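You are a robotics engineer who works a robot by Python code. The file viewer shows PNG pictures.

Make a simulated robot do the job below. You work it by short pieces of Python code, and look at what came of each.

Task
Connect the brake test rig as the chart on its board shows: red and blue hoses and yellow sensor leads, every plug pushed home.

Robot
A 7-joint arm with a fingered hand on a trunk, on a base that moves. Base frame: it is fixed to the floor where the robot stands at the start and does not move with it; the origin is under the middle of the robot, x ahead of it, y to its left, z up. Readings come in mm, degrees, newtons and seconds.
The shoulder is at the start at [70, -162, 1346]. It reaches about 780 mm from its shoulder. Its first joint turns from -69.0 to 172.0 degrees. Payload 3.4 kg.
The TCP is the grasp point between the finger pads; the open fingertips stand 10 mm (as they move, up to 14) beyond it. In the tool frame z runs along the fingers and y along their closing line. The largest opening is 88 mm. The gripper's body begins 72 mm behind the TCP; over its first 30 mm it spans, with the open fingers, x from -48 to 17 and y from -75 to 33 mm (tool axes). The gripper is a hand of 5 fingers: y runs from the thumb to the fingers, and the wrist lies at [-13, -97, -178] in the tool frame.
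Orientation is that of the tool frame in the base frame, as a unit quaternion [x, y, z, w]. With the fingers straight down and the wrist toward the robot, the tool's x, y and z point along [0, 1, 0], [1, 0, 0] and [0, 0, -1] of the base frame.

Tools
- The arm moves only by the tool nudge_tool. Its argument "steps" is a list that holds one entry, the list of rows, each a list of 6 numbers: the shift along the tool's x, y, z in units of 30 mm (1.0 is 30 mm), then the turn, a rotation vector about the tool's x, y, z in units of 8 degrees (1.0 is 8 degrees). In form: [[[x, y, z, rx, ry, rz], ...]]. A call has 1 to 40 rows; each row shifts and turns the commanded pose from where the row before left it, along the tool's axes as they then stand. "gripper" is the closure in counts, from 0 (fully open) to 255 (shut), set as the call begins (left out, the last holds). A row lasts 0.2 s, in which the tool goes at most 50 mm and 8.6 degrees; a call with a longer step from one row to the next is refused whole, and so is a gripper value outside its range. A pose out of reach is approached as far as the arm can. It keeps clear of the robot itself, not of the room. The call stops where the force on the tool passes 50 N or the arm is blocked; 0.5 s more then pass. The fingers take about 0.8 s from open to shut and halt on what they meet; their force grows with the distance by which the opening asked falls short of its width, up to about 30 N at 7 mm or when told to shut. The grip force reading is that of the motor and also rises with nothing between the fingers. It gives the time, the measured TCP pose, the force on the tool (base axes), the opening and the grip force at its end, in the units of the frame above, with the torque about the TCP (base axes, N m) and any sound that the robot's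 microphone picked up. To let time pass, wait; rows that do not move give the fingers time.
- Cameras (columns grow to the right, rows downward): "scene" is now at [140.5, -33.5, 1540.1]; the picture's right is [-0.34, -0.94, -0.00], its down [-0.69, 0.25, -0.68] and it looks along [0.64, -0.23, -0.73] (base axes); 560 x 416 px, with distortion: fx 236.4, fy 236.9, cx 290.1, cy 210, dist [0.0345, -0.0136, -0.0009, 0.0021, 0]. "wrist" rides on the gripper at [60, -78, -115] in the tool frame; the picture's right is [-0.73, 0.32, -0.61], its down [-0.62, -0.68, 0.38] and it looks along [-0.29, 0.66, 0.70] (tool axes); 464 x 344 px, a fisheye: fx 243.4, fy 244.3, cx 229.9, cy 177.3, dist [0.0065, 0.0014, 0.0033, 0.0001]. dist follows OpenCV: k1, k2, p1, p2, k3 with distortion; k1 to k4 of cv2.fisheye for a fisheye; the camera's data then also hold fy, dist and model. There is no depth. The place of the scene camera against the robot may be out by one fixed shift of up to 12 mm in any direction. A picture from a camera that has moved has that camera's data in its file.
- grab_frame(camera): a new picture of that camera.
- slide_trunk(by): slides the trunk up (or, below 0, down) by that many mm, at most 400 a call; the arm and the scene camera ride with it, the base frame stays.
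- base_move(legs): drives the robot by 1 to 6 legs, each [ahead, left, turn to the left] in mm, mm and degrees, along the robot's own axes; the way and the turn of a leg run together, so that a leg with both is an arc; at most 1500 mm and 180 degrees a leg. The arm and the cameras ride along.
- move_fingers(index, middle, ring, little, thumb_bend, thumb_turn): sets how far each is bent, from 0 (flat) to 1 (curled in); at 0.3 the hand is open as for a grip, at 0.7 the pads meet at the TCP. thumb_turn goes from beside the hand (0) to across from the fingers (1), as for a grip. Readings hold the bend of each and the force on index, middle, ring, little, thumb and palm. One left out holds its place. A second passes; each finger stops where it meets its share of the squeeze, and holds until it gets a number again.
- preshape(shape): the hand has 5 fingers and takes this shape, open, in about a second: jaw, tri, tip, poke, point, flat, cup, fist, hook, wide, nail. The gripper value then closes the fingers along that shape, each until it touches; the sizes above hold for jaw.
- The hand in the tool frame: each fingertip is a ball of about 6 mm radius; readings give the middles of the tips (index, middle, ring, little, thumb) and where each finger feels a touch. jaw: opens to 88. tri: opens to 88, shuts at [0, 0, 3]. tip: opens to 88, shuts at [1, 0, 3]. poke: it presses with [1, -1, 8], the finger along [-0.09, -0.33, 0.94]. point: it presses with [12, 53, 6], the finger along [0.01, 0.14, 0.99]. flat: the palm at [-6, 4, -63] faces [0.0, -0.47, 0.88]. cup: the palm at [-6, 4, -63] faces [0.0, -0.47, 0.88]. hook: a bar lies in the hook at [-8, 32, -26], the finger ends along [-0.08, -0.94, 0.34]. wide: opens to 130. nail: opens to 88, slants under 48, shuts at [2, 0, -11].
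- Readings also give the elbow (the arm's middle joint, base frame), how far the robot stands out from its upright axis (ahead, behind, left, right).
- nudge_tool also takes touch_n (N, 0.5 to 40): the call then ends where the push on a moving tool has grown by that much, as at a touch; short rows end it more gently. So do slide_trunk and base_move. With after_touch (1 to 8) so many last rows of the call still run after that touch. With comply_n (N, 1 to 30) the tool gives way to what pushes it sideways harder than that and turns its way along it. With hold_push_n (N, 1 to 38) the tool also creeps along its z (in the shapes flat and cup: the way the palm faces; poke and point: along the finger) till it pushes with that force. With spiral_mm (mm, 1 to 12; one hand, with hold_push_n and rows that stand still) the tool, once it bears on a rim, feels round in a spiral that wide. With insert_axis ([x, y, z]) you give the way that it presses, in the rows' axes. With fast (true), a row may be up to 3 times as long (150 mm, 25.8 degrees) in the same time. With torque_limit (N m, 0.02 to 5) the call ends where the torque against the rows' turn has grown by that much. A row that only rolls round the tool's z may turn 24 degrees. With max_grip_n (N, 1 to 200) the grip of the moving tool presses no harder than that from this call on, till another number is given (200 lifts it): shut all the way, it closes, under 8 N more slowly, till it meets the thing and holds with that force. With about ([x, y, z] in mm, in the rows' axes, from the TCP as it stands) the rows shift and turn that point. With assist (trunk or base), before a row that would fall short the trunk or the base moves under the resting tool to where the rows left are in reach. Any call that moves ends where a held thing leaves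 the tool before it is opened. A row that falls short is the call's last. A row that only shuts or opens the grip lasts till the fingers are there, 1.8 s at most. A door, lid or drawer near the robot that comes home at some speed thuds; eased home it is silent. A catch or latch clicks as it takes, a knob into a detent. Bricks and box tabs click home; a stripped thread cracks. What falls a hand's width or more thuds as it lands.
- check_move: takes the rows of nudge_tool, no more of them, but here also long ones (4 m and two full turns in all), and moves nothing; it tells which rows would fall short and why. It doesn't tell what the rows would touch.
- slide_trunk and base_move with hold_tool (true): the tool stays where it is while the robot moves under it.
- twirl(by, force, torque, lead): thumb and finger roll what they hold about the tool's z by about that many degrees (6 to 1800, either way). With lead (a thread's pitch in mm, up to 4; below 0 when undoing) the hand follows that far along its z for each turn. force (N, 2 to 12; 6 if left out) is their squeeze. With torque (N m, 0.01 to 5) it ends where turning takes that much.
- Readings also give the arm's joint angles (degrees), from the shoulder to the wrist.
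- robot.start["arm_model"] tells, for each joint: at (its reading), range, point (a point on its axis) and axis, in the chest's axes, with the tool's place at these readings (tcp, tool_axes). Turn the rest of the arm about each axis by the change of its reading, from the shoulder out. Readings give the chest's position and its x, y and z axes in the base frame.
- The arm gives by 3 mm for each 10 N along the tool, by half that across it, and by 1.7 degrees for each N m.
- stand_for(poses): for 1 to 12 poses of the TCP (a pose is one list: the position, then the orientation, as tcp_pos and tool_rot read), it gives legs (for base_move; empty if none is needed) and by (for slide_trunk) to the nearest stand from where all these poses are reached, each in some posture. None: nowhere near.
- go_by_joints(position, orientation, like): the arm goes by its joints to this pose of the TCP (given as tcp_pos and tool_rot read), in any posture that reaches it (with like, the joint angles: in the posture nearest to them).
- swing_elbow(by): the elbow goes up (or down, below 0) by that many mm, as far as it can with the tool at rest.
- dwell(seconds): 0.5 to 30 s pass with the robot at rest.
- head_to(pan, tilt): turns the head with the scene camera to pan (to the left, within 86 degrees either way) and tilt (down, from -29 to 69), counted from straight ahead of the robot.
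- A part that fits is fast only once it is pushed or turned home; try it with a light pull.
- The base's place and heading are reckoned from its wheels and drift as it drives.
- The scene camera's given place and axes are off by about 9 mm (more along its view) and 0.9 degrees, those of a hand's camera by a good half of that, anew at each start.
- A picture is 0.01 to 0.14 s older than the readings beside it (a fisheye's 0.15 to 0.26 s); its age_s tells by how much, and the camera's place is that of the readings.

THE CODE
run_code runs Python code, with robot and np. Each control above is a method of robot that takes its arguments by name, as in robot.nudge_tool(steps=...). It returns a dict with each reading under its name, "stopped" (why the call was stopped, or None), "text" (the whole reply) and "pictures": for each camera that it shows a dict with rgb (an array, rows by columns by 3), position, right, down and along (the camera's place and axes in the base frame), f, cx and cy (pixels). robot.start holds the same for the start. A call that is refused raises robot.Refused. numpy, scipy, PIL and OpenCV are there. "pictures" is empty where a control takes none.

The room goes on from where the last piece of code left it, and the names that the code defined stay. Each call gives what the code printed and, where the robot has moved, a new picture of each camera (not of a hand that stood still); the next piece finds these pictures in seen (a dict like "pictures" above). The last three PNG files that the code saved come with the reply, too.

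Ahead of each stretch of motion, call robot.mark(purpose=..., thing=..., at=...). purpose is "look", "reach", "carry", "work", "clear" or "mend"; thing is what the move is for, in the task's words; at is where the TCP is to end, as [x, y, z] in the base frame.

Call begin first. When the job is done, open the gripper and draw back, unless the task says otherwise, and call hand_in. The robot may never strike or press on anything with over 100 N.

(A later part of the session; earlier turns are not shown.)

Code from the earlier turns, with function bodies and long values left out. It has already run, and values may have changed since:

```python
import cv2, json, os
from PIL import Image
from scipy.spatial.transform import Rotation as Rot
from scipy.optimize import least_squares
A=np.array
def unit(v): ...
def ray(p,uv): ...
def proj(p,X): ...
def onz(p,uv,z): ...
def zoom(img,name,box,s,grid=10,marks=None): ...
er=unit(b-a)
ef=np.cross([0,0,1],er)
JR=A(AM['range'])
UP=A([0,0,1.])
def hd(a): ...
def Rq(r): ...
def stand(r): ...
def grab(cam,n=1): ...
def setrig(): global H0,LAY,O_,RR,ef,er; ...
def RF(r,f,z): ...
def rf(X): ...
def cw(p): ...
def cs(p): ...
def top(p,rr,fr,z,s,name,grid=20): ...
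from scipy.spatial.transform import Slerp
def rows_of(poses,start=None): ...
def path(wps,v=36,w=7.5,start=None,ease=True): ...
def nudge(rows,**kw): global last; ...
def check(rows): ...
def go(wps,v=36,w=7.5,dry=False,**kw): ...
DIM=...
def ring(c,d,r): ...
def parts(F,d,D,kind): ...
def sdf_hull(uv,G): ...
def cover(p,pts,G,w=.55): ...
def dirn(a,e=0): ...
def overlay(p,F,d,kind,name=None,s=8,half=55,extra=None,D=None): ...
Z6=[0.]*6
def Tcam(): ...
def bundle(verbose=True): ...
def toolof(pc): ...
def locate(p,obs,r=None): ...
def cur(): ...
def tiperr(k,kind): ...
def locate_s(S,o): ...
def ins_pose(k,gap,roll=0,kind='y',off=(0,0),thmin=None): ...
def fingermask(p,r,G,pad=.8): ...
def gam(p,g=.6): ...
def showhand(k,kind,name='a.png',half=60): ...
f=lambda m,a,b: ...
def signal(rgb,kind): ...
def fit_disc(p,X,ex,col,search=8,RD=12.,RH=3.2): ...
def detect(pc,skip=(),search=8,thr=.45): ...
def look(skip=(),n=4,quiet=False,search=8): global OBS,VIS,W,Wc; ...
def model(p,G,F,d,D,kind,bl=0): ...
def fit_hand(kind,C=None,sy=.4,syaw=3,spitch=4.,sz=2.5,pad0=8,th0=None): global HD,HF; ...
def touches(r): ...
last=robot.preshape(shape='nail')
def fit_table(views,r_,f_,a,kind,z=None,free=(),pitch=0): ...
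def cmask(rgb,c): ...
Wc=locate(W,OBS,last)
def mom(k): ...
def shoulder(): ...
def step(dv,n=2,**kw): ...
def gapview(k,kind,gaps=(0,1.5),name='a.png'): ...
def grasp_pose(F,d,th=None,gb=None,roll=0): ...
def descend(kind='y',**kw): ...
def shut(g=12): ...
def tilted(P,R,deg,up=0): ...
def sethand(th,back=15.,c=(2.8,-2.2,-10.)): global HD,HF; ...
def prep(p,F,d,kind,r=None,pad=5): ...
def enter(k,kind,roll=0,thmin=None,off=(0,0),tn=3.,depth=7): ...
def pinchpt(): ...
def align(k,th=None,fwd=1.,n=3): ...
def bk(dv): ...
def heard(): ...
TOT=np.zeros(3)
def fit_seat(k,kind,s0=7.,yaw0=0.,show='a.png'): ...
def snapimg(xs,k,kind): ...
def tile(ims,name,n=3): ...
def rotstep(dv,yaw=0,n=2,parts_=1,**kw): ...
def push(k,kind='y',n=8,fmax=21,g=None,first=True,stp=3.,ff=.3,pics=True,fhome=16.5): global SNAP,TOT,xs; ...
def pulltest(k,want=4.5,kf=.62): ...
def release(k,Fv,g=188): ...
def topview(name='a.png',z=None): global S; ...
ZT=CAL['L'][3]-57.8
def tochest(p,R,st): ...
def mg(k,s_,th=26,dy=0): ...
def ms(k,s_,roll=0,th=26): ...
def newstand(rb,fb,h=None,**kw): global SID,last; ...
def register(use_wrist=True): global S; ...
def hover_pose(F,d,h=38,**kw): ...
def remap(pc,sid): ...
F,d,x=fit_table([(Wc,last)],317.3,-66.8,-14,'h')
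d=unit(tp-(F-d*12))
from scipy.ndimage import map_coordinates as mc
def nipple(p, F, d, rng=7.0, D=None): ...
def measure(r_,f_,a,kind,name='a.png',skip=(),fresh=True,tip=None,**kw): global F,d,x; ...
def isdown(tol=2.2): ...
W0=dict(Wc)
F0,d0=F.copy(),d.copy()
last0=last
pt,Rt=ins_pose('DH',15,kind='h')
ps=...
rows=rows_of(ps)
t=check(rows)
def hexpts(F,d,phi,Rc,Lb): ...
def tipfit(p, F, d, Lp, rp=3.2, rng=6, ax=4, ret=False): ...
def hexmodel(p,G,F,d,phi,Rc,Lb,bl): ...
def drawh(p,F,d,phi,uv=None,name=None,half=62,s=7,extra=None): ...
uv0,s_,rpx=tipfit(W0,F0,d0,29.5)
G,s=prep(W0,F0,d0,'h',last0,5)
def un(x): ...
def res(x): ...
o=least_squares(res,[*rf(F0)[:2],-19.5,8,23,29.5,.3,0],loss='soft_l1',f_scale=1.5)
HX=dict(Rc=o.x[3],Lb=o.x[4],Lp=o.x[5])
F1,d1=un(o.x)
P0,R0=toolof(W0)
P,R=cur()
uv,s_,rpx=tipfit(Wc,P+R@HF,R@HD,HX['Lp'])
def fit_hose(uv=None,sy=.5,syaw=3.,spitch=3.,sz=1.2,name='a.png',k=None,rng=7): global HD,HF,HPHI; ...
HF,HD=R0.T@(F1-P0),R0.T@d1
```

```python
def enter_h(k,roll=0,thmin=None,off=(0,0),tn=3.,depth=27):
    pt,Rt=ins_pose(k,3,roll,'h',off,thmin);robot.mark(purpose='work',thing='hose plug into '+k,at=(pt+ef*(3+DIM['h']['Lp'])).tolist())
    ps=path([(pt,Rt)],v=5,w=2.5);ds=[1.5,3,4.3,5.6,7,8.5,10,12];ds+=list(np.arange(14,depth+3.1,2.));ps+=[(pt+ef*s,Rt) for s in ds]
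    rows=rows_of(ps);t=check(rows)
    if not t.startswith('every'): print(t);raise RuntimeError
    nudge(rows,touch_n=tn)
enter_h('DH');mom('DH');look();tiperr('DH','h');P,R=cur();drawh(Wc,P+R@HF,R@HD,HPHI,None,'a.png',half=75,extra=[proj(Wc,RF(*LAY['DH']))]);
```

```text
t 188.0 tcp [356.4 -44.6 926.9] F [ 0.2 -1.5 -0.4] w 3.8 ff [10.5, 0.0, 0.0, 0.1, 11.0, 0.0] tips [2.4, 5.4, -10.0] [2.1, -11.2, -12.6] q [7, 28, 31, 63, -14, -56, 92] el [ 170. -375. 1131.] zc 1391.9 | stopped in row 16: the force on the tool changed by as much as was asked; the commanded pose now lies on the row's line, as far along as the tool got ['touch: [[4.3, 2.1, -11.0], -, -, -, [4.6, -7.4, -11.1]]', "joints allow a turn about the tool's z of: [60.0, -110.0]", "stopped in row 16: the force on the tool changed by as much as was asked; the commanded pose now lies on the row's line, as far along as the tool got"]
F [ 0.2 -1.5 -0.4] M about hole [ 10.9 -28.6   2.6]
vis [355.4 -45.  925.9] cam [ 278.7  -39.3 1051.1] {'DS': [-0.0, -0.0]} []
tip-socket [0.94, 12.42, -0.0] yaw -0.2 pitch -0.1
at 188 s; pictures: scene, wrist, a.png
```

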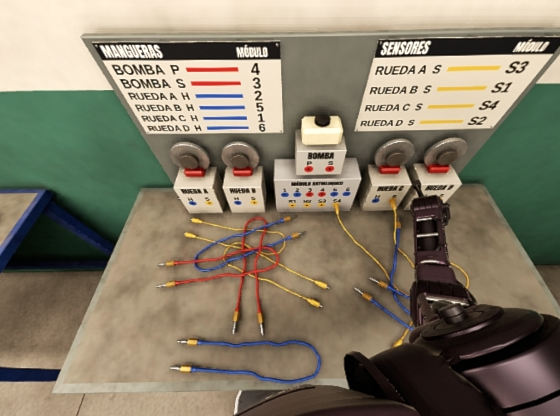

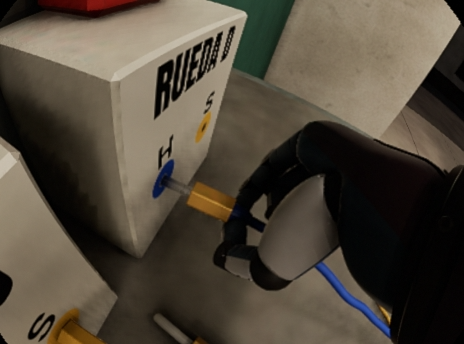

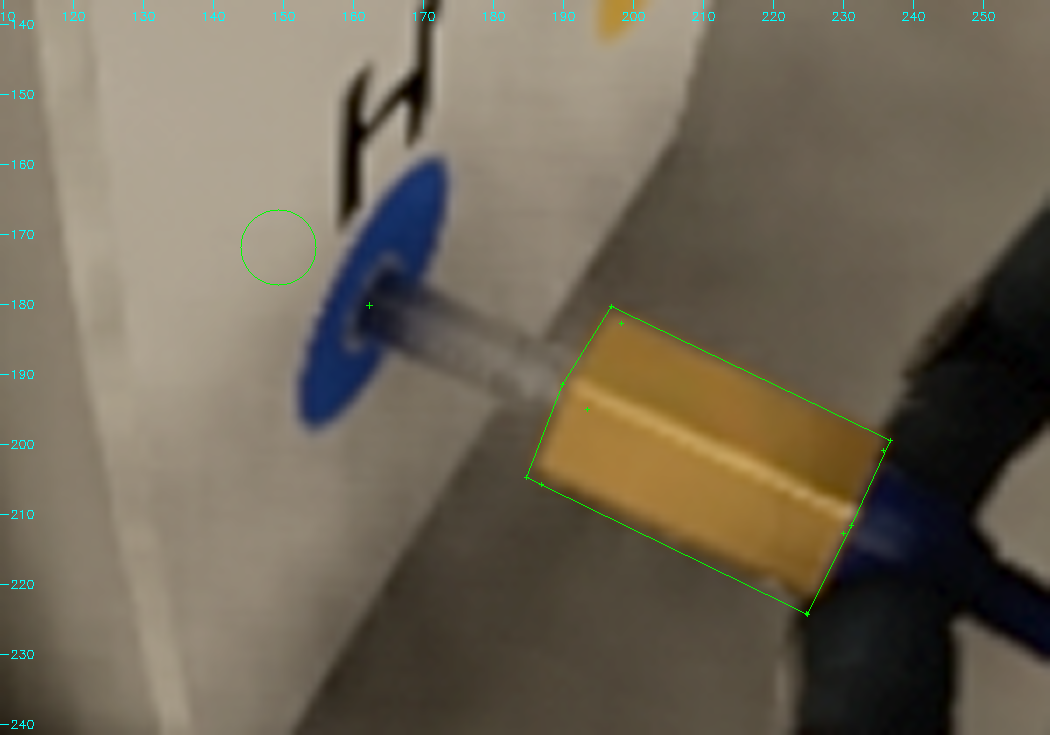

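```python
def fit_seat_h(k,s0=None,show='a.png'):
    P,R=cur();Xs=RF(*LAY[k]);s0=s0 if s0 is not None else -rf(P+R@HF)[1]
    x=A([s0,0,0,.1,0.,HPHI]);nrm=unit(np.cross(Xs-Wc['position'],ef));un=lambda x:(Xs+nrm*x[4]-dirn(x[1],x[2])*x[0],dirn(x[1],x[2]))
    for pad in(10,4):
        G,s=prep(Wc,*un(x),'h',last,pad)
        o=least_squares(lambda x:np.r_[(hexmodel(Wc,G,*un(x),x[5],HX['Rc'],HX['Lb'],x[3])-s)/.9,x[2]/1.,x[1]/3,(x[3]-.1)/.3,x[4]/.6,x[5]/20],x,loss='soft_l1',f_scale=2,max_nfev=30);x=o.x
    Fs,ds=un(x);print('seat: out %.1f yaw %.1f lat %.1f grip back %.1f phi %.0f'%(x[0],x[1],x[4],(Fs-P-R@A([2.5,-2,-11.5]))@ds,x[5]))
    return x,drawh(Wc,Fs,ds,x[5],None,show,half=45,s=6,extra=[proj(Wc,Xs),proj(Wc,Xs-ef*30)])
push('DH','h',n=4,g=18,ff=0,pics=False);look();xs,_=fit_seat_h('DH')
```

```text
F [ 0.2 -1.5 -0.4] M about hole [  9.5 -29.1   4.1]
t 189.1 tcp [354.8 -43.3 926.4] F [-1.3 -5.5  0.7] w 3.8 ff [14.8, 0.0, 0.0, 0.0, 14.6, 0.0] tips [2.8, 5.1, -11.1] [2.1, -11.2, -12.6] q [8, 28, 31, 62, -15, -55, 92] el [ 170. -373. 1133.] zc 1391.3 | None ['mean force: [-4.15, 2.25, -0.77]', 'touch: [[3.8, 3.3, -11.0], -, -, -, [2.8, -6.4, -11.2]]', "joints allow a turn about the tool's z of: [50.0, -110.0]"]
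F [-0.9 -5.1 -0. ] M about hole [-26.9  35.3 -80. ]
t 189.8 tcp [353.9 -39.3 925.5] F [ 0.3 -3.  -0.8] w 3.1 ff [15.6, 0.0, 0.0, 0.0, 14.8, 0.1] tips [3.4, 6.1, -10.7] [2.1, -11.2, -12.6] q [9, 28, 30, 61, -15, -55, 92] el [ 169. -370. 1134.] zc 1391.3 | None ['mean force: [-3.43, 1.25, -0.7]', 'touch: [[3.8, 3.3, -10.6], -, -, -, [3.1, -6.5, -10.7]]', "joints allow a turn about the tool's z of: [50.0, -100.0]"]
F [ 0.2 -3.3 -0.8] M about hole [ 34.2 -15.1  34.6]
t 190.6 tcp [354.1 -37.6 926.1] F [-0.5 -5.   1.1] w 3.1 ff [15.5, 0.0, 0.0, 0.0, 15.4, 0.1] tips [3.4, 6.1, -10.7] [2.1, -11.2, -12.6] q [10, 29, 30, 60, -15, -55, 92] el [ 171. -363. 1137.] zc 1391.3 | None ['mean force: [-5.34, 2.24, -1.08]', 'touch: [[4.0, 2.5, -11.8], -, -, -, [2.8, -6.7, -10.6]]', "joints allow a turn about the tool's z of: [50.0, -100.0]"]
F [-0.3 -5.4  0. ] M about hole [  6.2 -20.7 -28.3]
t 191.2 tcp [354.1 -36.1 926.8] F [-1.4 -8.5 -0.3] w 3.1 ff [16.8, 0.0, 0.0, 0.0, 15.4, 0.0] tips [3.4, 6.1, -10.7] [1.2, -10.0, -12.2] q [10, 29, 30, 60, -16, -55, 92] el [ 172. -364. 1133.] zc 1392.9 | None ['mean force: [-7.95, 3.94, -0.58]', 'touch: [[4.0, 3.0, -9.9], -, -, -, [2.8, -7.6, -12.6]]', "joints allow a turn about the tool's z of: [50.0, -100.0]"]
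F [-1.  -8.7 -0.4] M about hole [  6.4  49.8 -79.6]
snap False commanded [-0.6 12.  -0.2]
vis [354.2 -37.  926.2] cam [ 277.5  -30.6 1051.4] {'DS': [-0.0, -0.0]} []
seat: out 11.4 yaw 0.6 lat 0.3 grip back 28.0 phi 1
at 191 s; pictures: scene, wrist, a.png
```

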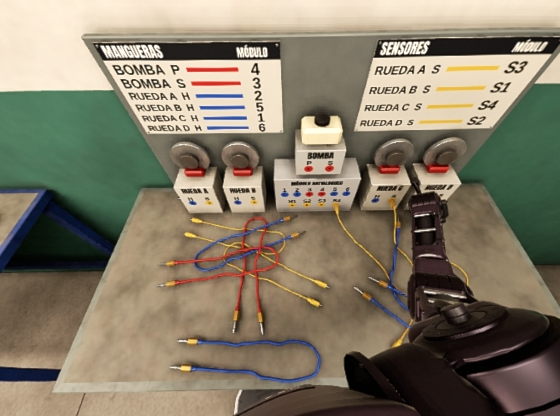

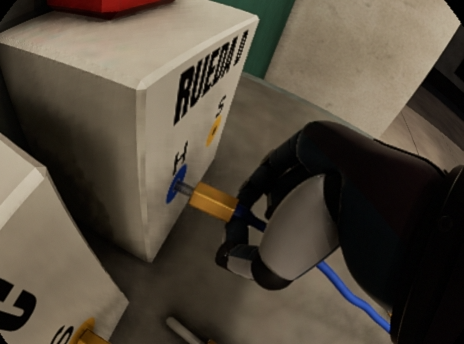

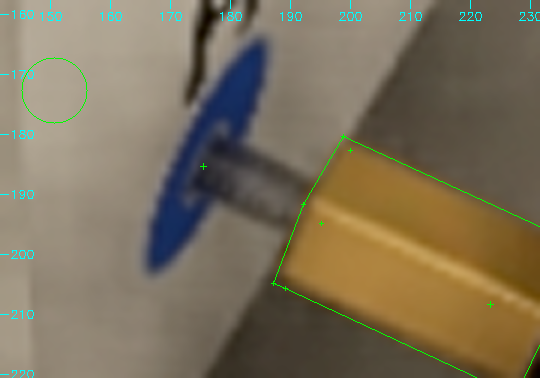

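```python
def push(k,kind='y',n=8,fmax=24,g=None,first=True,stp=3.,ff=.0,pics=True,fhome=16.5):
    global TOT,SNAP,xs
    if first: TOT=np.zeros(3);SNAP=False
    Fv,M=mom(k);ims=[]
    for i in range(n):
        ym=-Rq(last)[:,1];dv=ef*stp+ym*ff*stp/3+er*np.clip(M[2]/110,-1.2,1.2)-UP*np.clip(M[0]/110,-1.,1.)
        kw=dict(gripper=255,max_grip_n=g) if(i==0 and g) else {}
        step(dv,n=2,**kw);TOT+=dv;Fv,M=mom(k);was=SNAP
        if pics:
            look(n=2,quiet=True)
            if kind=='h': xs,im=fit_seat_h(k,None,None)
            else: xs=fit_seat(k,kind,xs[0],0,None);im=snapimg(xs,k,kind)
            ims.append(im)
        if heard(): SNAP=True
        if last['stopped'] or -Fv[1]>fmax or (SNAP and -Fv[1]>fhome and was) or np.hypot(M[0],M[2])>300: break
    print('snap',SNAP,'commanded',TOT@RR)
    if pics: tile(ims[-6:],'a.png')
push('DH','h',n=7,first=False,stp=3.5)
```

```text
F [-1.  -8.7 -0.4] M about hole [  1.5  50.5 -80.8]
t 192.0 tcp [353.4 -34.3 927.1] F [  1.4 -11.4  -0.8] w 3.1 ff [18.8, 0.1, 0.0, 0.1, 15.4, 0.1] tips [3.4, 6.1, -10.7] [1.2, -10.0, -12.2] q [11, 29, 30, 59, -16, -55, 92] el [ 170. -360. 1140.] zc 1391.3 | None ['mean force: [-11.05, 3.92, -1.05]', 'touch: [[3.7, 2.8, -9.5], -, -, -, [1.8, -6.8, -12.3]]', "joints allow a turn about the tool's z of: [50.0, -100.0]"]
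F [  0.9 -11.6  -0.9] M about hole [  4.8  21.4 -56.4]
seat: out 9.7 yaw 0.9 lat -0.1 grip back 27.5 phi 1
t 192.9 tcp [353.2 -29.9 925.3] F [ 0.4 -8.7 -1.4] w 3.1 ff [17.4, 0.1, 0.1, 0.0, 15.5, 0.0] tips [3.4, 6.1, -10.7] [1.6, -10.1, -11.9] q [12, 29, 29, 57, -16, -54, 93] el [ 168. -354. 1141.] zc 1393.5 | None ['mean force: [-9.09, 2.71, -1.03]', 'touch: [[4.6, 2.3, -11.5], -, -, -, [3.4, -7.2, -12.3]]', "joints allow a turn about the tool's z of: [40.0, -100.0]"]
F [ 0.6 -9.1 -1.2] M about hole [ 12.4 -34.1 -15.1]
seat: out 4.2 yaw -0.8 lat -0.4 grip back 27.9 phi 1
t 193.6 tcp [353.  -26.6 926.5] F [ 0.3 -9.5 -0.9] w 3.1 ff [17.6, 0.1, 0.1, 0.0, 15.3, 0.1] tips [3.4, 6.1, -10.7] [1.6, -10.1, -11.9] q [13, 29, 29, 56, -17, -54, 93] el [ 171. -354. 1143.] zc 1393.5 | None ['mean force: [-8.77, 3.06, -1.13]', 'touch: [[4.2, 3.9, -11.0], -, -, -, [3.3, -7.4, -11.8]]', "joints allow a turn about the tool's z of: [40.0, -100.0]", 'heard: snap']
F [ 0.4 -9.4 -1. ] M about hole [ 17.7   5.  -22.7]
seat: out 1.9 yaw -1.5 lat -0.3 grip back 27.7 phi 7
t 194.3 tcp [352.1 -24.6 924.7] F [ -0.3 -13.8   0.3] w 3.3 ff [18.4, 0.1, 0.0, 0.1, 15.9, 0.0] tips [3.8, 6.0, -11.0] [2.2, -9.5, -13.4] q [14, 30, 29, 55, -17, -53, 93] el [ 168. -348. 1145.] zc 1390.9 | None ['mean force: [-11.74, 4.72, -0.64]', 'touch: [[4.3, 2.6, -10.7], -, -, -, [2.7, -7.3, -12.2]]', "joints allow a turn about the tool's z of: [40.0, -90.0]"]
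F [ -0.2 -13.2  -0.2] M about hole [-33.  -14.5   4.3]
seat: out -0.1 yaw -1.1 lat -0.5 grip back 27.2 phi 8
t 195.0 tcp [353.5 -22.3 925. ] F [ -1.2 -18.6  -0.6] w 4.0 ff [21.4, 0.0, 0.1, 0.0, 16.2, 0.0] tips [3.3, 5.0, -10.6] [1.2, -9.7, -12.2] q [14, 30, 29, 54, -17, -53, 93] el [ 167. -344. 1143.] zc 1392.1 | None ['mean force: [-16.28, 7.13, -0.81]', 'touch: [[3.2, 3.8, -10.5], -, -, -, [2.4, -6.3, -12.3]]', "joints allow a turn about the tool's z of: [40.0, -90.0]"]
F [ -0.9 -18.2  -0.7] M about hole [-27.1 -13.4 -84.6]
seat: out -0.8 yaw -0.8 lat -0.2 grip back 26.4 phi 1
snap True commanded [-2.2 29.5 -0.2]
at 195 s; pictures: scene, wrist, a.png
```

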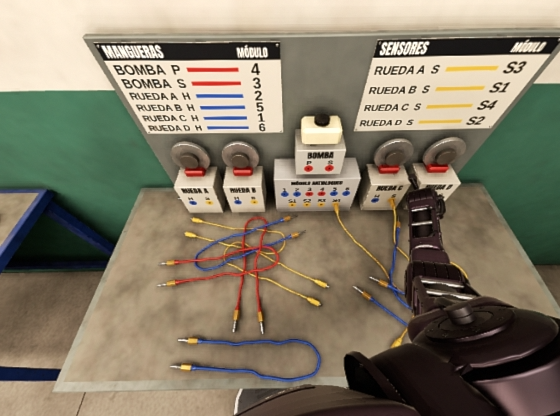

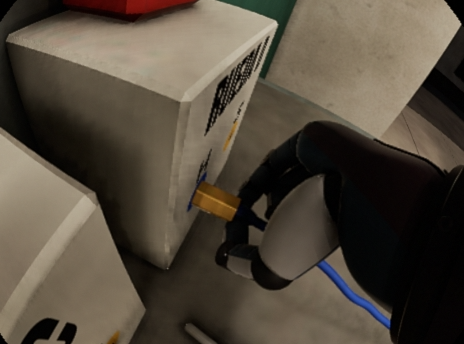

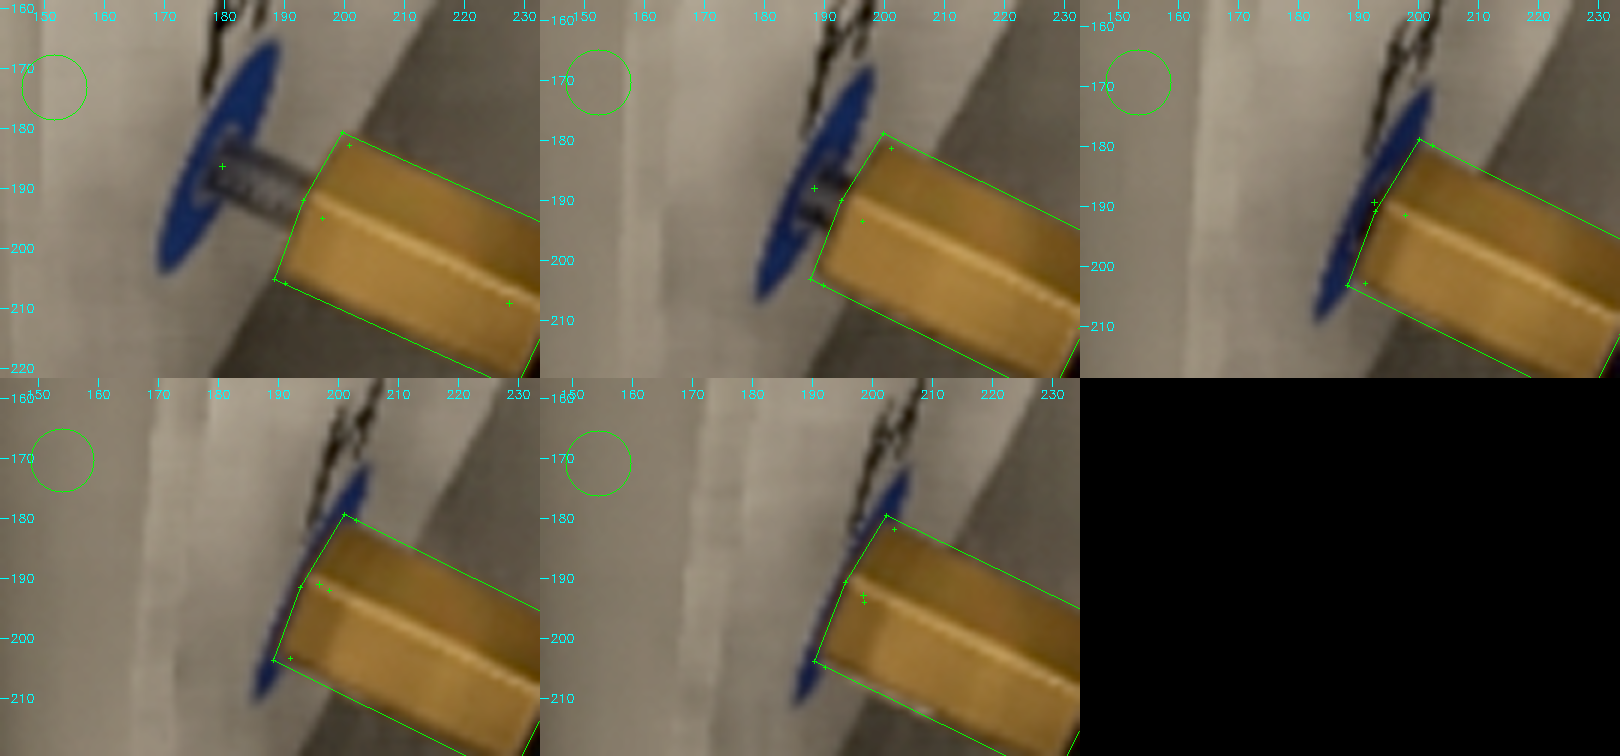

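```python
Fv=pulltest('DH',4.,.7);look(n=3);xs,_=fit_seat_h('DH',0.5)
```

```text
F [ -0.9 -18.2  -0.7] M about hole [-32.1 -13.5 -74.6]
t 196.7 tcp [353.5 -27.5 926.8] F [-2.5  4.8 -1.9] w 1.7 ff [14.0, 0.0, 0.0, 0.0, 15.9, 0.0] tips [2.5, 4.8, -10.1] [2.9, -9.6, -11.7] q [11, 29, 30, 58, -16, -54, 92] el [ 168. -363. 1138.] zc 1392.0 | None ['mean force: [4.91, -1.17, -0.95]', 'touch: [[4.0, 2.1, -11.4], -, -, -, [4.9, -7.1, -11.8]]', "joints allow a turn about the tool's z of: [50.0, -100.0]"]
F [-1.6  4.9 -1.4] M about hole [ 19.1  -0.3 -29.9]
vis [353.6 -27.7 926.8] cam [ 276.9  -21.9 1052. ] {} []
seat: out -0.1 yaw 0.1 lat 0.6 grip back 30.3 phi -1
at 197 s; pictures: scene, wrist, a.png
```

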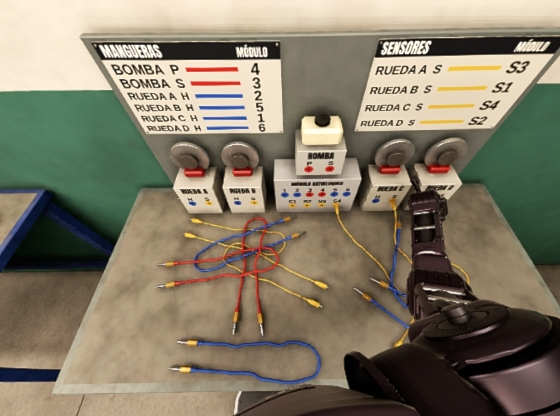

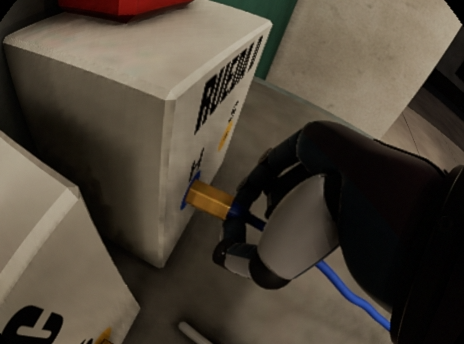

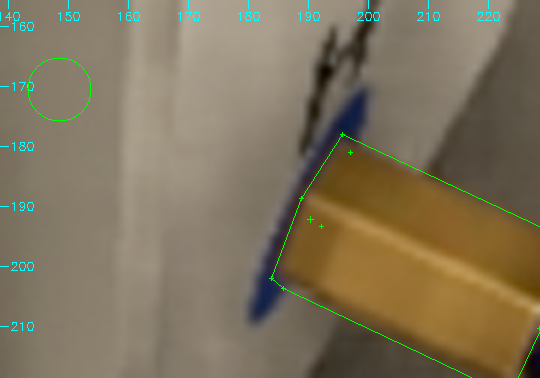

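```python
def fit_hose_table(p,r,r_,f_,a,uv=None,name=None,z=None,rng=8,pitch=0):
    z=z or ZT+7.3;x=A([r_,f_,a,.2,0.]);un=lambda x:(RF(x[0],x[1],z),dirn(x[2],pitch));given=uv is not None
    for it,pad in enumerate((10,6,4)):
        G,s=prep(p,*un(x),'h',r,pad)
        if it>0 and not given: uv,sc,_=tipfit(p,*un(x),HX['Lp'],rng=rng if it==1 else 2,ax=3 if it==1 else 1.5)
        def res(x):
            F_,d_=un(x);return np.r_[(hexmodel(p,G,F_,d_,x[4],HX['Rc'],HX['Lb'],x[3])-s)/.9,(proj(p,F_+d_*(HX['Lp']-3.2))-uv)/.25 if uv is not None else [],(x[3]-.2)/.3,x[4]/8]
        o=least_squares(res,x,loss='soft_l1',f_scale=2.,max_nfev=40);x=o.x
    print('hose plug',x.round(2).tolist(),'uv',uv,'tip res',proj(p,un(x)[0]+un(x)[1]*(HX['Lp']-3.2))-uv)
    if name: drawh(p,*un(x),x[4],uv,name)
    return un(x)+(x,)
Fa,da,xa=fit_hose_table(W0,last0,283,-66,-15,name='a.png')
print('now tip',rf(onz(Wc,A([183.5,326]),ZT+7.3)),'then',rf(Fa+da*28))
c=proj(Wc,Fa+da*28);zoom(gam(Wc)['rgb'],'b.png',[100,270,260,344],6,marks=[c])
S=grab('scene',3);top(gam(cs(S),.85),(60,560),(-520,20),ZT+5,2,'c.png',50);
```

```text
hose plug [276.64, -58.11, -11.18, -0.09, -0.82] uv [105.  273.8] tip res [-2.  -0.2]
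now tip [290.7 -30.  888.1] then [282.1 -30.6 888.1]
at 197 s; pictures: a.png, b.png, c.png
```

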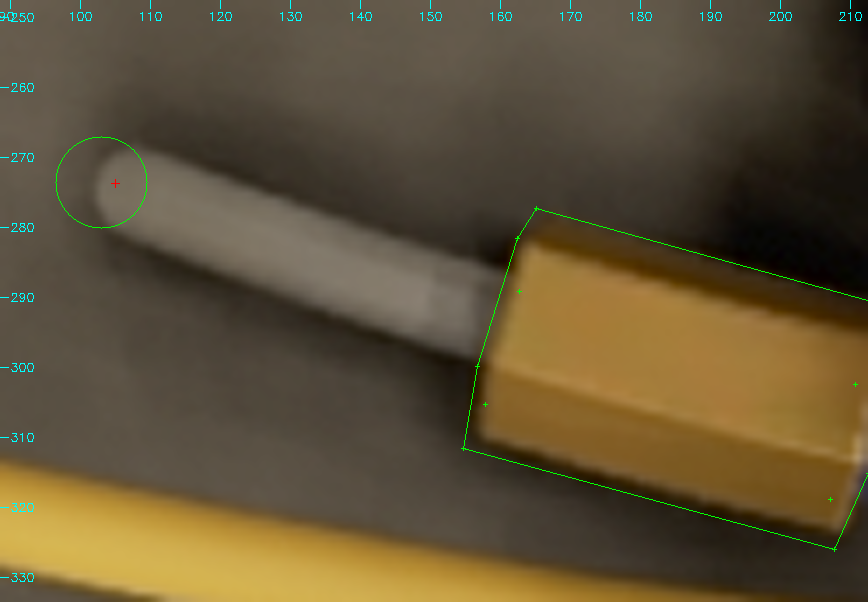

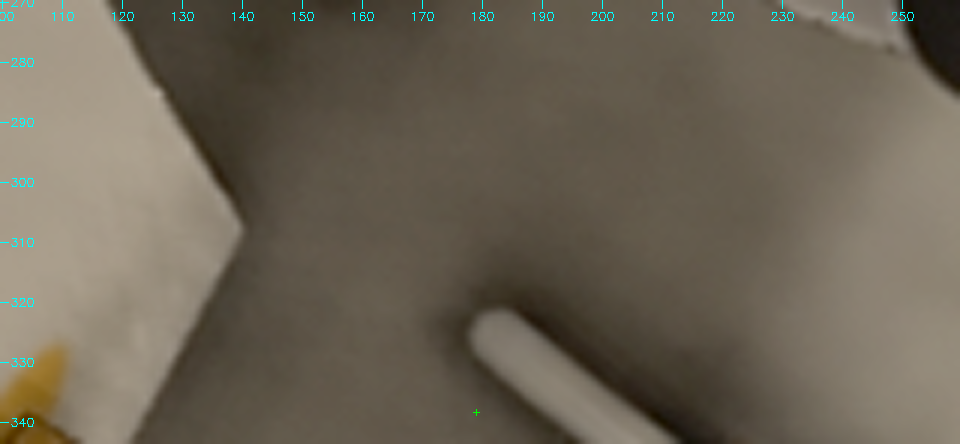

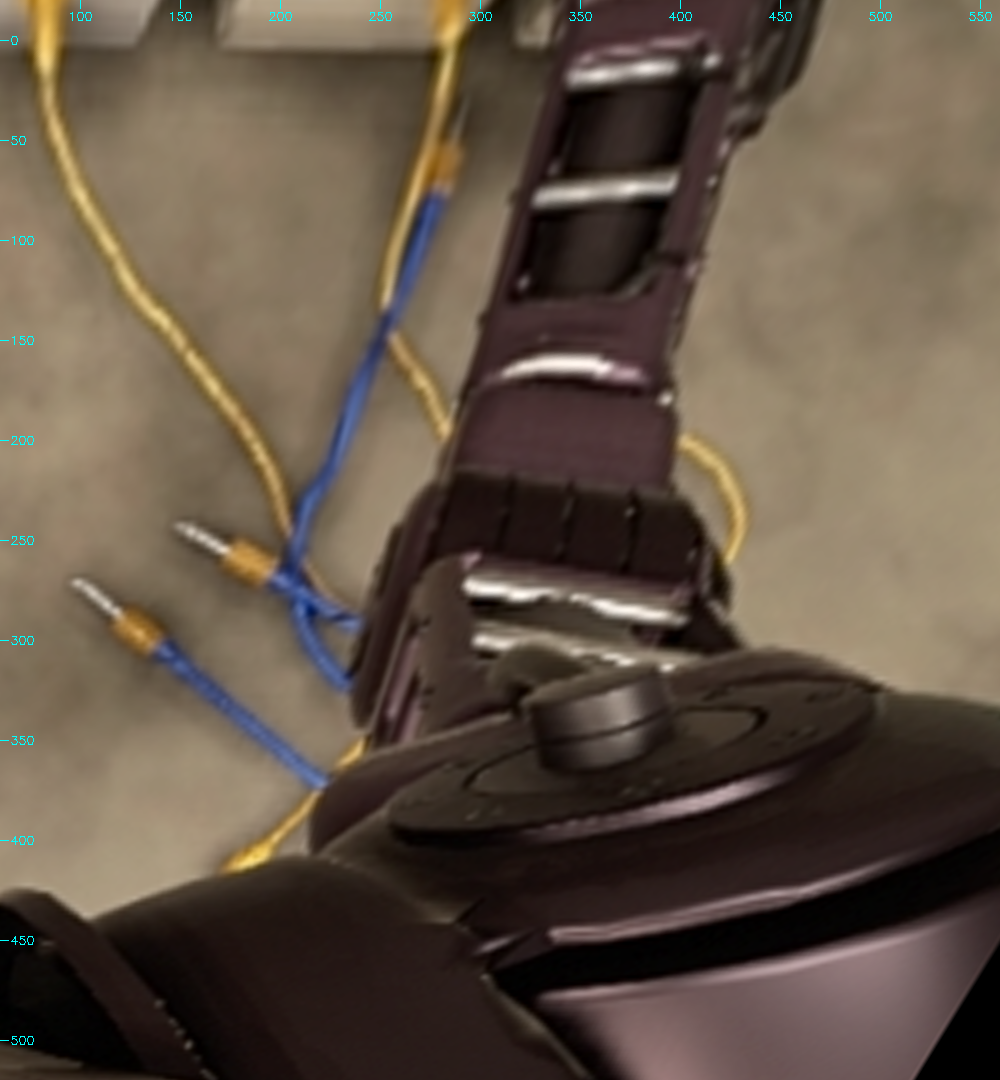

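```python
st=stand(last);print(np.round(st,1))
for k in['6','S2','CH','DS']: print(k,[(ro,ms(k,st,ro)) for ro in(-10,0,10,20,30,40,50)])
print(robot.start['arm_model'] if 0 else JR)
Image.fromarray(cv2.resize(gam(S,.85)['rgb'],None,fx=2.5,fy=2.5,interpolation=cv2.INTER_CUBIC)).save('a.png')
```

```text
[ -77.1 -609.5   21.1 1392. ]
6 [(-10, 8), (0, 5), (10, 4), (20, 7), (30, 14), (40, 23), (50, 31)]
S2 [(-10, -1), (0, -1), (10, 5), (20, 8), (30, 11), (40, 19), (50, 27)]
CH [(-10, 33), (0, 32), (10, 31), (20, 29), (30, 33), (40, 43), (50, 48)]
DS [(-10, 25), (0, 26), (10, 21), (20, 8), (30, -1), (40, -1), (50, -1)]
[[ -66.  170.]
 [ -23.  147.]
 [-147.  147.]
 [   2.  144.]
 [-164.  164.]
 [ -81.   81.]
 [-172.  172.]]
at 197 s; pictures: a.png
```

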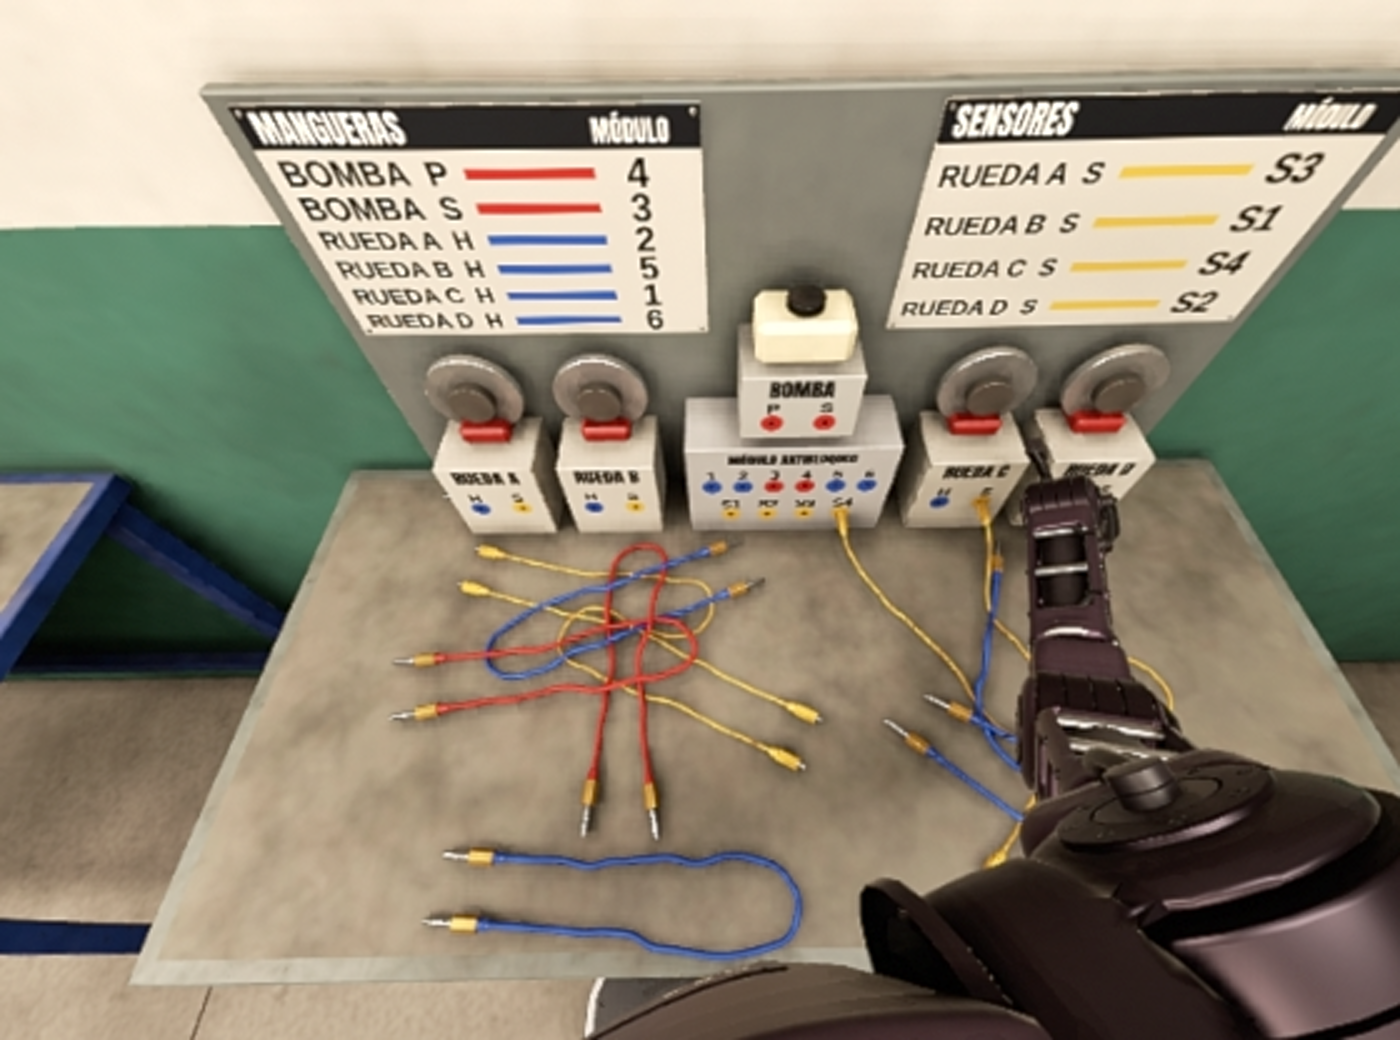

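```python
F=RF(285,-57.5,ZT+7.3);d=hd(-14);GB=28
gp,Rg=grasp_pose(F,d)
release('DH',Fv,185)
P,R=cur();hp=gp+UP*36+Rg[:,1]*20-d*3
robot.mark(purpose='reach',thing='other plug of the blue hose on D H',at=gp.tolist())
go([(P+UP*22-ef*10,R),((P+hp)/2*[1,1,0]+UP*(P[2]+22),Slerp([0,1],Rot.from_matrix([R,Rg]))(.5).as_matrix()),(hp,Rg)],v=20,w=5)
look();F,d,x=fit_hose_table(Wc,last,285,-57.5,-14,name='a.png');P,R=cur();print('grip point in tool',R.T@(F-d*GB-P),R.T@d*100)
Image.fromarray(cv2.resize(gam(Wc,.7)['rgb'],None,fx=2,fy=2,interpolation=cv2.INTER_CUBIC)).save('b.png')
```

```text
t 197.7 tcp [353.5 -28.7 926.6] F [ 0.1 -0.4 -0.9] w 26.4 ff [0.1, 0.1, 0.1, 0.0, 0.0, 0.0] tips [2.3, 18.6, -9.4] [2.8, -20.8, -10.9] q [12, 29, 30, 58, -16, -54, 92] el [ 168. -357. 1140.] zc 1392.9 | None ["joints allow a turn about the tool's z of: [40.0, -100.0]"]
t 199.5 tcp [299.4 -88.9 912.6] F [-0.9 -0.9  0.7] w 24.8 ff [0.0, 0.0, 0.0, 0.1, 0.0, 0.0] tips [1.8, 18.5, -10.2] [1.6, -18.9, -11.4] q [5, 16, 32, 76, -30, -69, 108] el [ 119. -405. 1103.] zc 1392.4 | None ["joints allow a turn about the tool's z of: [150.0, -360.0]"]
vis [300.1 -87.2 914.4] cam [ 225.5  -65.5 1039.1] {'DS': [0.0, 0.1]} []
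hose plug [279.27, -57.14, -20.0, 3.01, 3.64] uv [137.7 236.6] tip res [-0.9 -0.5]
grip point in tool [-14.6 -30.5  21.9] [89.2 11.2 43.8]
at 200 s; pictures: scene, wrist, a.png, b.png
```

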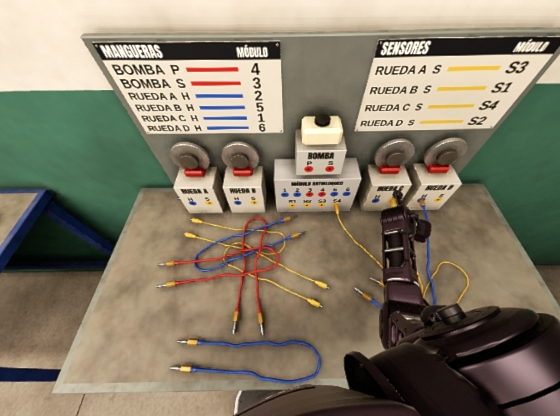

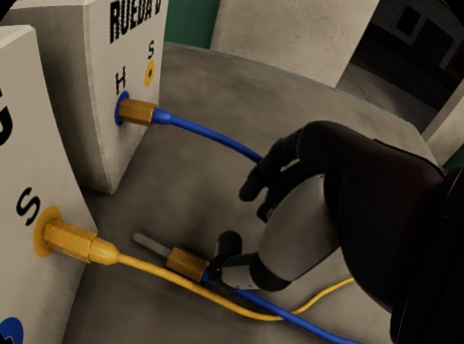

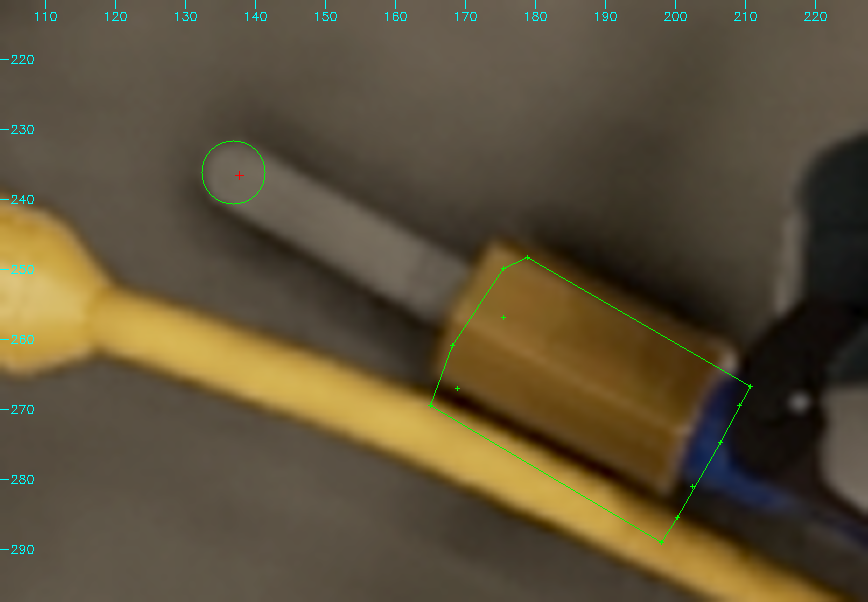

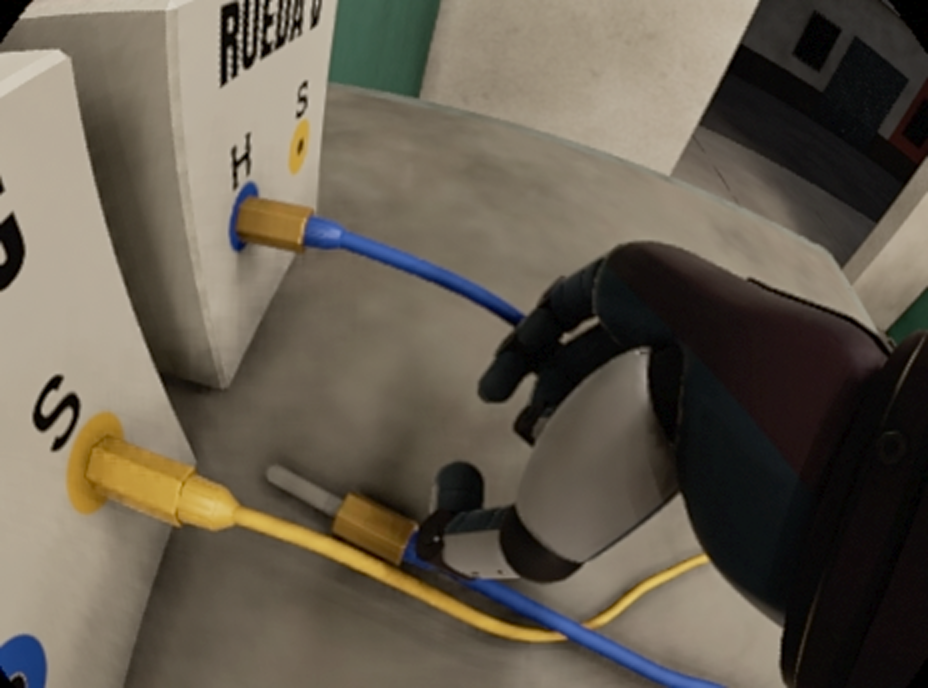

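```python
rgb=Wc['rgb'];print(rgb[265,150],rgb[280,185],rgb[258,185],rgb[268,180])
_prep1=prep
def prep(p,F,d,kind,r=None,pad=5):
    G,s=_prep1(p,F,d,kind,r,pad)
    if kind=='h':
        c=p['rgb'].astype(np.float32);m=((c[...,1]>.715*c[...,0])&(c[...,2]<.42*c[...,0])&(c[...,0]>75)).astype(np.uint8)
        m=cv2.dilate(cv2.morphologyEx(m,cv2.MORPH_OPEN,np.ones((3,3),np.uint8)),np.ones((7,7),np.uint8))
        k=m[G[:,1].astype(int),G[:,0].astype(int)]==0
        if k.mean()>.55: G,s=G[k],s[k]
    return G,s
F,d,x=fit_hose_table(Wc,last,283,-57.5,-14,name='a.png');P,R=cur();print('grip point in tool',R.T@(F-d*GB-P),R.T@d*100)
# lead: match the two wrist views along the curve
c0=A([(70,315.5),(100,319),(130,324),(160,330),(190,336),(230,342)])
for uv in [(130,262),(160,271),(185,282),(210,295),(235,309),(260,317),(280,319)]:
    o=Wc['position'];dd=ray(Wc,A(uv,float));ts=np.arange(80,190,.5);X=o+ts[:,None]*dd;U=proj(W0,X);e=np.abs(U[:,1]-np.interp(U[:,0],c0[:,0],c0[:,1]));i=np.argmin(e);print(uv,rf(X[i]),U[i].round(),'on bench',rf(onz(Wc,A(uv,float),ZT+2.2)))
print('boot',rf(F-d*GB),'thumb tip',rf(P+R@A(last['fingertips'][4])),'joint',rf(P+R@(A(last['fingertips'][4])+[0,-16,-3])))
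```

```text
[175 130  42] [156 113  36] [80 50 10] [74 44  8]
hose plug [279.9, -56.86, -18.11, 2.19, 5.05] uv [137.3 236.9] tip res [-1.5 -0.6]
grip point in tool [-14.3 -29.1  22. ] [89.5  7.9 43.9]
(130, 262) [258.8 -40.1 926.6] [ 91. 318.] on bench [271.7 -30.3 883. ]
(160, 271) [259.2 -54.7 922.8] [141. 326.] on bench [270.8 -51.  883. ]
(185, 282) [258.2 -67.6 916.4] [183. 334.] on bench [267.1 -68.2 883. ]
(210, 295) [256.8 -82.7 903.7] [221. 341.] on bench [261.6 -85.3 883. ]
(235, 309) [ 256.2 -104.2  875.4] [252. 342.] on bench [ 254.7 -102.4  883. ]
(260, 317) [ 254.5 -126.7  862.1] [282. 343.] on bench [ 251.1 -119.5  883. ]
(280, 319) [ 253.  -140.   868.6] [307. 342.] on bench [ 250.7 -133.7  883. ]
boot [271.2 -83.5 888.1] thumb tip [280.8 -86.2 925.2] joint [264.9 -83.8 927.8]
at 200 s; pictures: a.png
```

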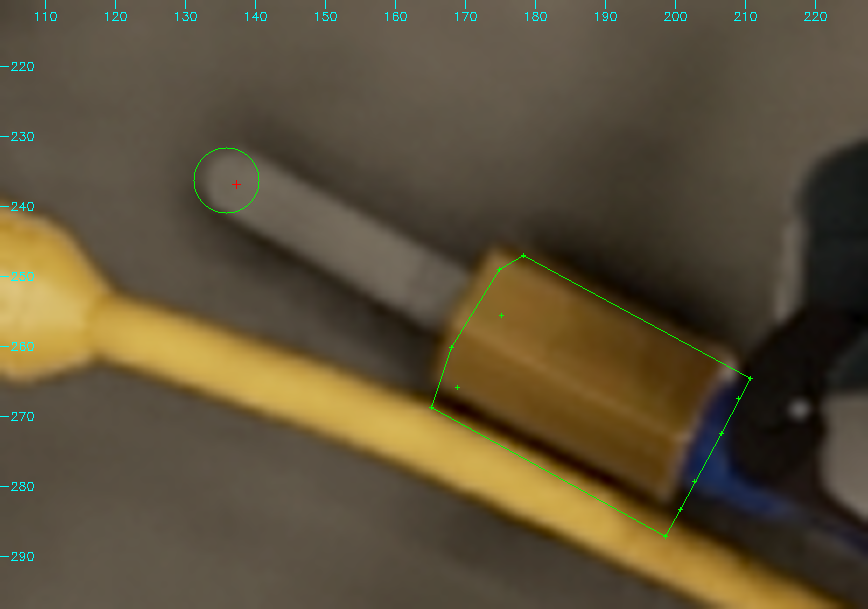

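```python
def prep(p,F,d,kind,r=None,pad=5):
    G,s=_prep1(p,F,d,kind,r,pad)
    if kind=='h':
        c=p['rgb'].astype(np.float32);m=((c[...,1]>.7*c[...,0])&(c[...,2]<.33*c[...,0])&(c[...,0]>95)).astype(np.uint8)
        m=cv2.dilate(cv2.morphologyEx(m,cv2.MORPH_OPEN,np.ones((3,3),np.uint8)),np.ones((7,7),np.uint8))
        k=m[G[:,1].astype(int),G[:,0].astype(int)]==0
        if k.mean()>.3: G,s=G[k],s[k]
    return G,s
def manual(tip,back,kind='h',z=None,name='a.png'):
    global F,d
    z=z or ZT+(7.3 if kind=='h' else 6.);T,B=onz(Wc,A(tip,float),z),onz(Wc,A(back,float),z);d=unit(T-B);F=B+d*23.3
    print('manual',rf(F),'heading %.1f'%np.degrees(np.arctan2(-(d@er),d@ef)),'len %.1f'%np.linalg.norm(T-B))
    if name: drawh(Wc,F,d,0,None,name) if kind=='h' else overlay(gam(Wc,.7),F,d,kind,name)
manual((137.3,236.9),(204.3,271.5))
gp,Rg=grasp_pose(F,d);P,R=cur();y=Rg[:,1]
ps=path([(gp+y*31+UP*22,Rg),(gp+y*28+UP*14.5,Rg),(gp+y*14+UP*14,Rg),(gp-y*1+UP*13.5,Rg),(gp+UP*9,Rg)],v=7,w=3,ease=False);ps+=[(gp+UP*h,Rg) for h in(5,2,0,-2,-4)]
rows=rows_of(ps);t=check(rows);print(len(rows),t[:30])
if t.startswith('every'):
    nudge(rows,touch_n=3.5);print(isdown());drawh(Wc,F,d,0,None,'b.png',half=90,s=5)
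```

```text
manual [281.4 -56.5 888.1] heading -15.5 len 49.6
14 every row is in reach
fingerti
t 202.7 tcp [273.1 -83.1 885.3] F [1.  0.2 0.6] w 24.6 ff [0.0, 0.0, 0.0, 0.1, 0.4, 0.0] tips [1.8, 18.5, -10.2] [0.4, -19.0, -12.0] q [9, 14, 30, 68, -36, -67, 115] el [ 101. -394. 1102.] zc 1392.4 | stopped in row 11: the force on the tool changed by as much as was asked; the commanded pose now lies on the row's line, as far along as the tool got ['touch: [-, -, -, -, [0.9, -20.2, -5.5]]', "joints allow a turn about the tool's z of: [130.0, -360.0]", "stopped in row 11: the force on the tool changed by as much as was asked; the commanded pose now lies on the row's line, as far along as the tool got"]
tips over bench 15.9 grip point in tool [-0.6  1.  -2.5]
False
at 203 s; pictures: scene, wrist, a.png, b.png
```

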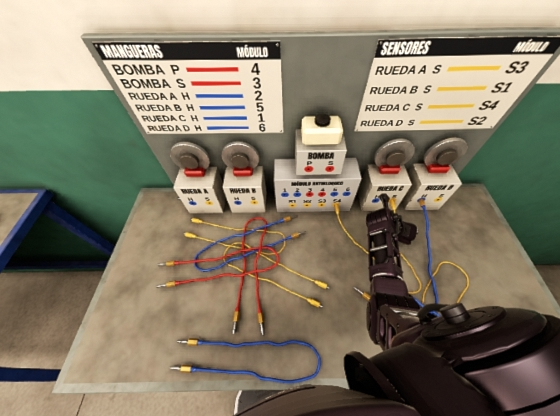

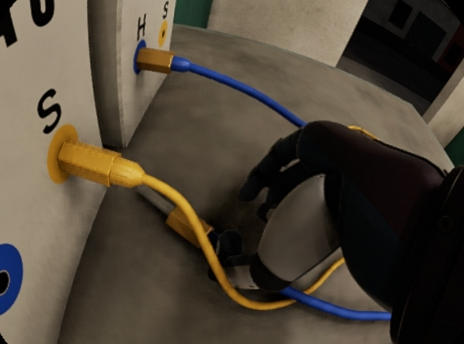

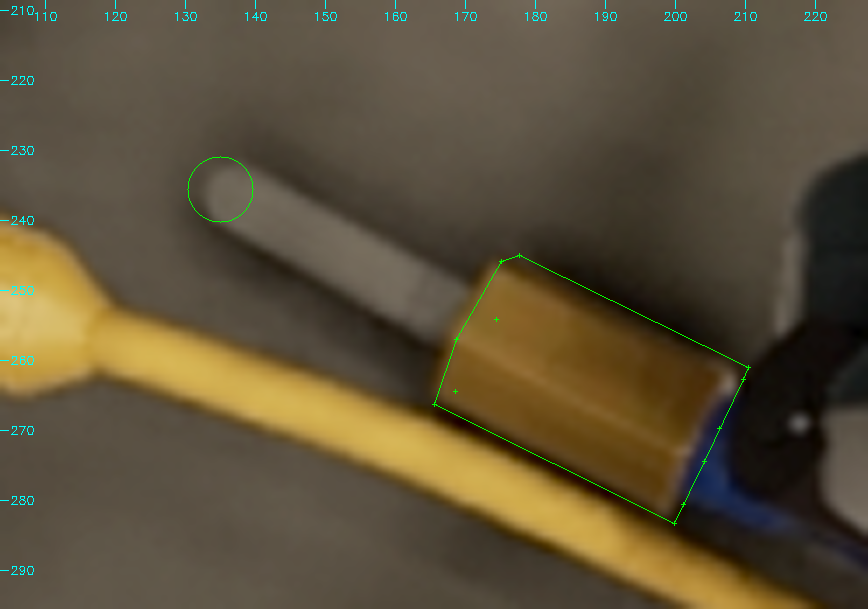

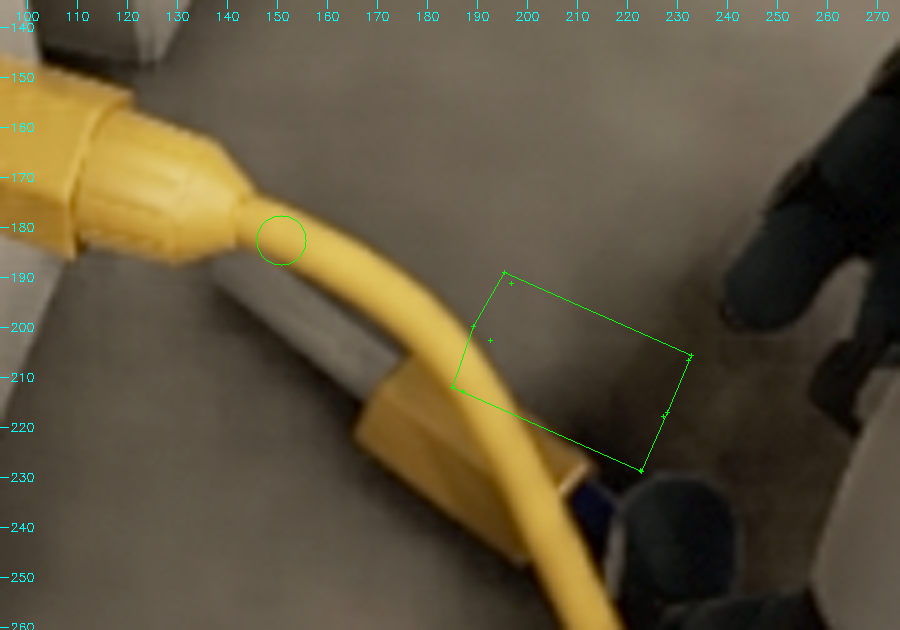

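```python
zoom(gam(Wc,.6)['rgb'],'a.png',[120,165,330,330],5)
z=ZT+7.3
Fm=onz(Wc,A([173.,212.]),z);B=onz(Wc,A([205.5,237.5]),z);T=onz(Wc,A([142.,189.]),z);print(rf(Fm),rf(B),rf(T))
manual((142.,189.),(205.5,237.5),name='b.png');P,R=cur();print('grip point in tool',R.T@(F-d*GB-P),R.T@d*100)
S=grab('scene',3);top(gam(cs(S),.85),(60,560),(-520,20),ZT+5,2,'c.png',50);
```

```text
[271.6 -47.4 888.1] [259.5 -68.2 888.1] [282.8 -25.4 888.1]
manual [270.6 -47.7 888.1] heading -28.7 len 48.7
grip point in tool [  5.1 -18.1   0.3] [87.5 23.  42.5]
at 203 s; pictures: a.png, b.png, c.png
```

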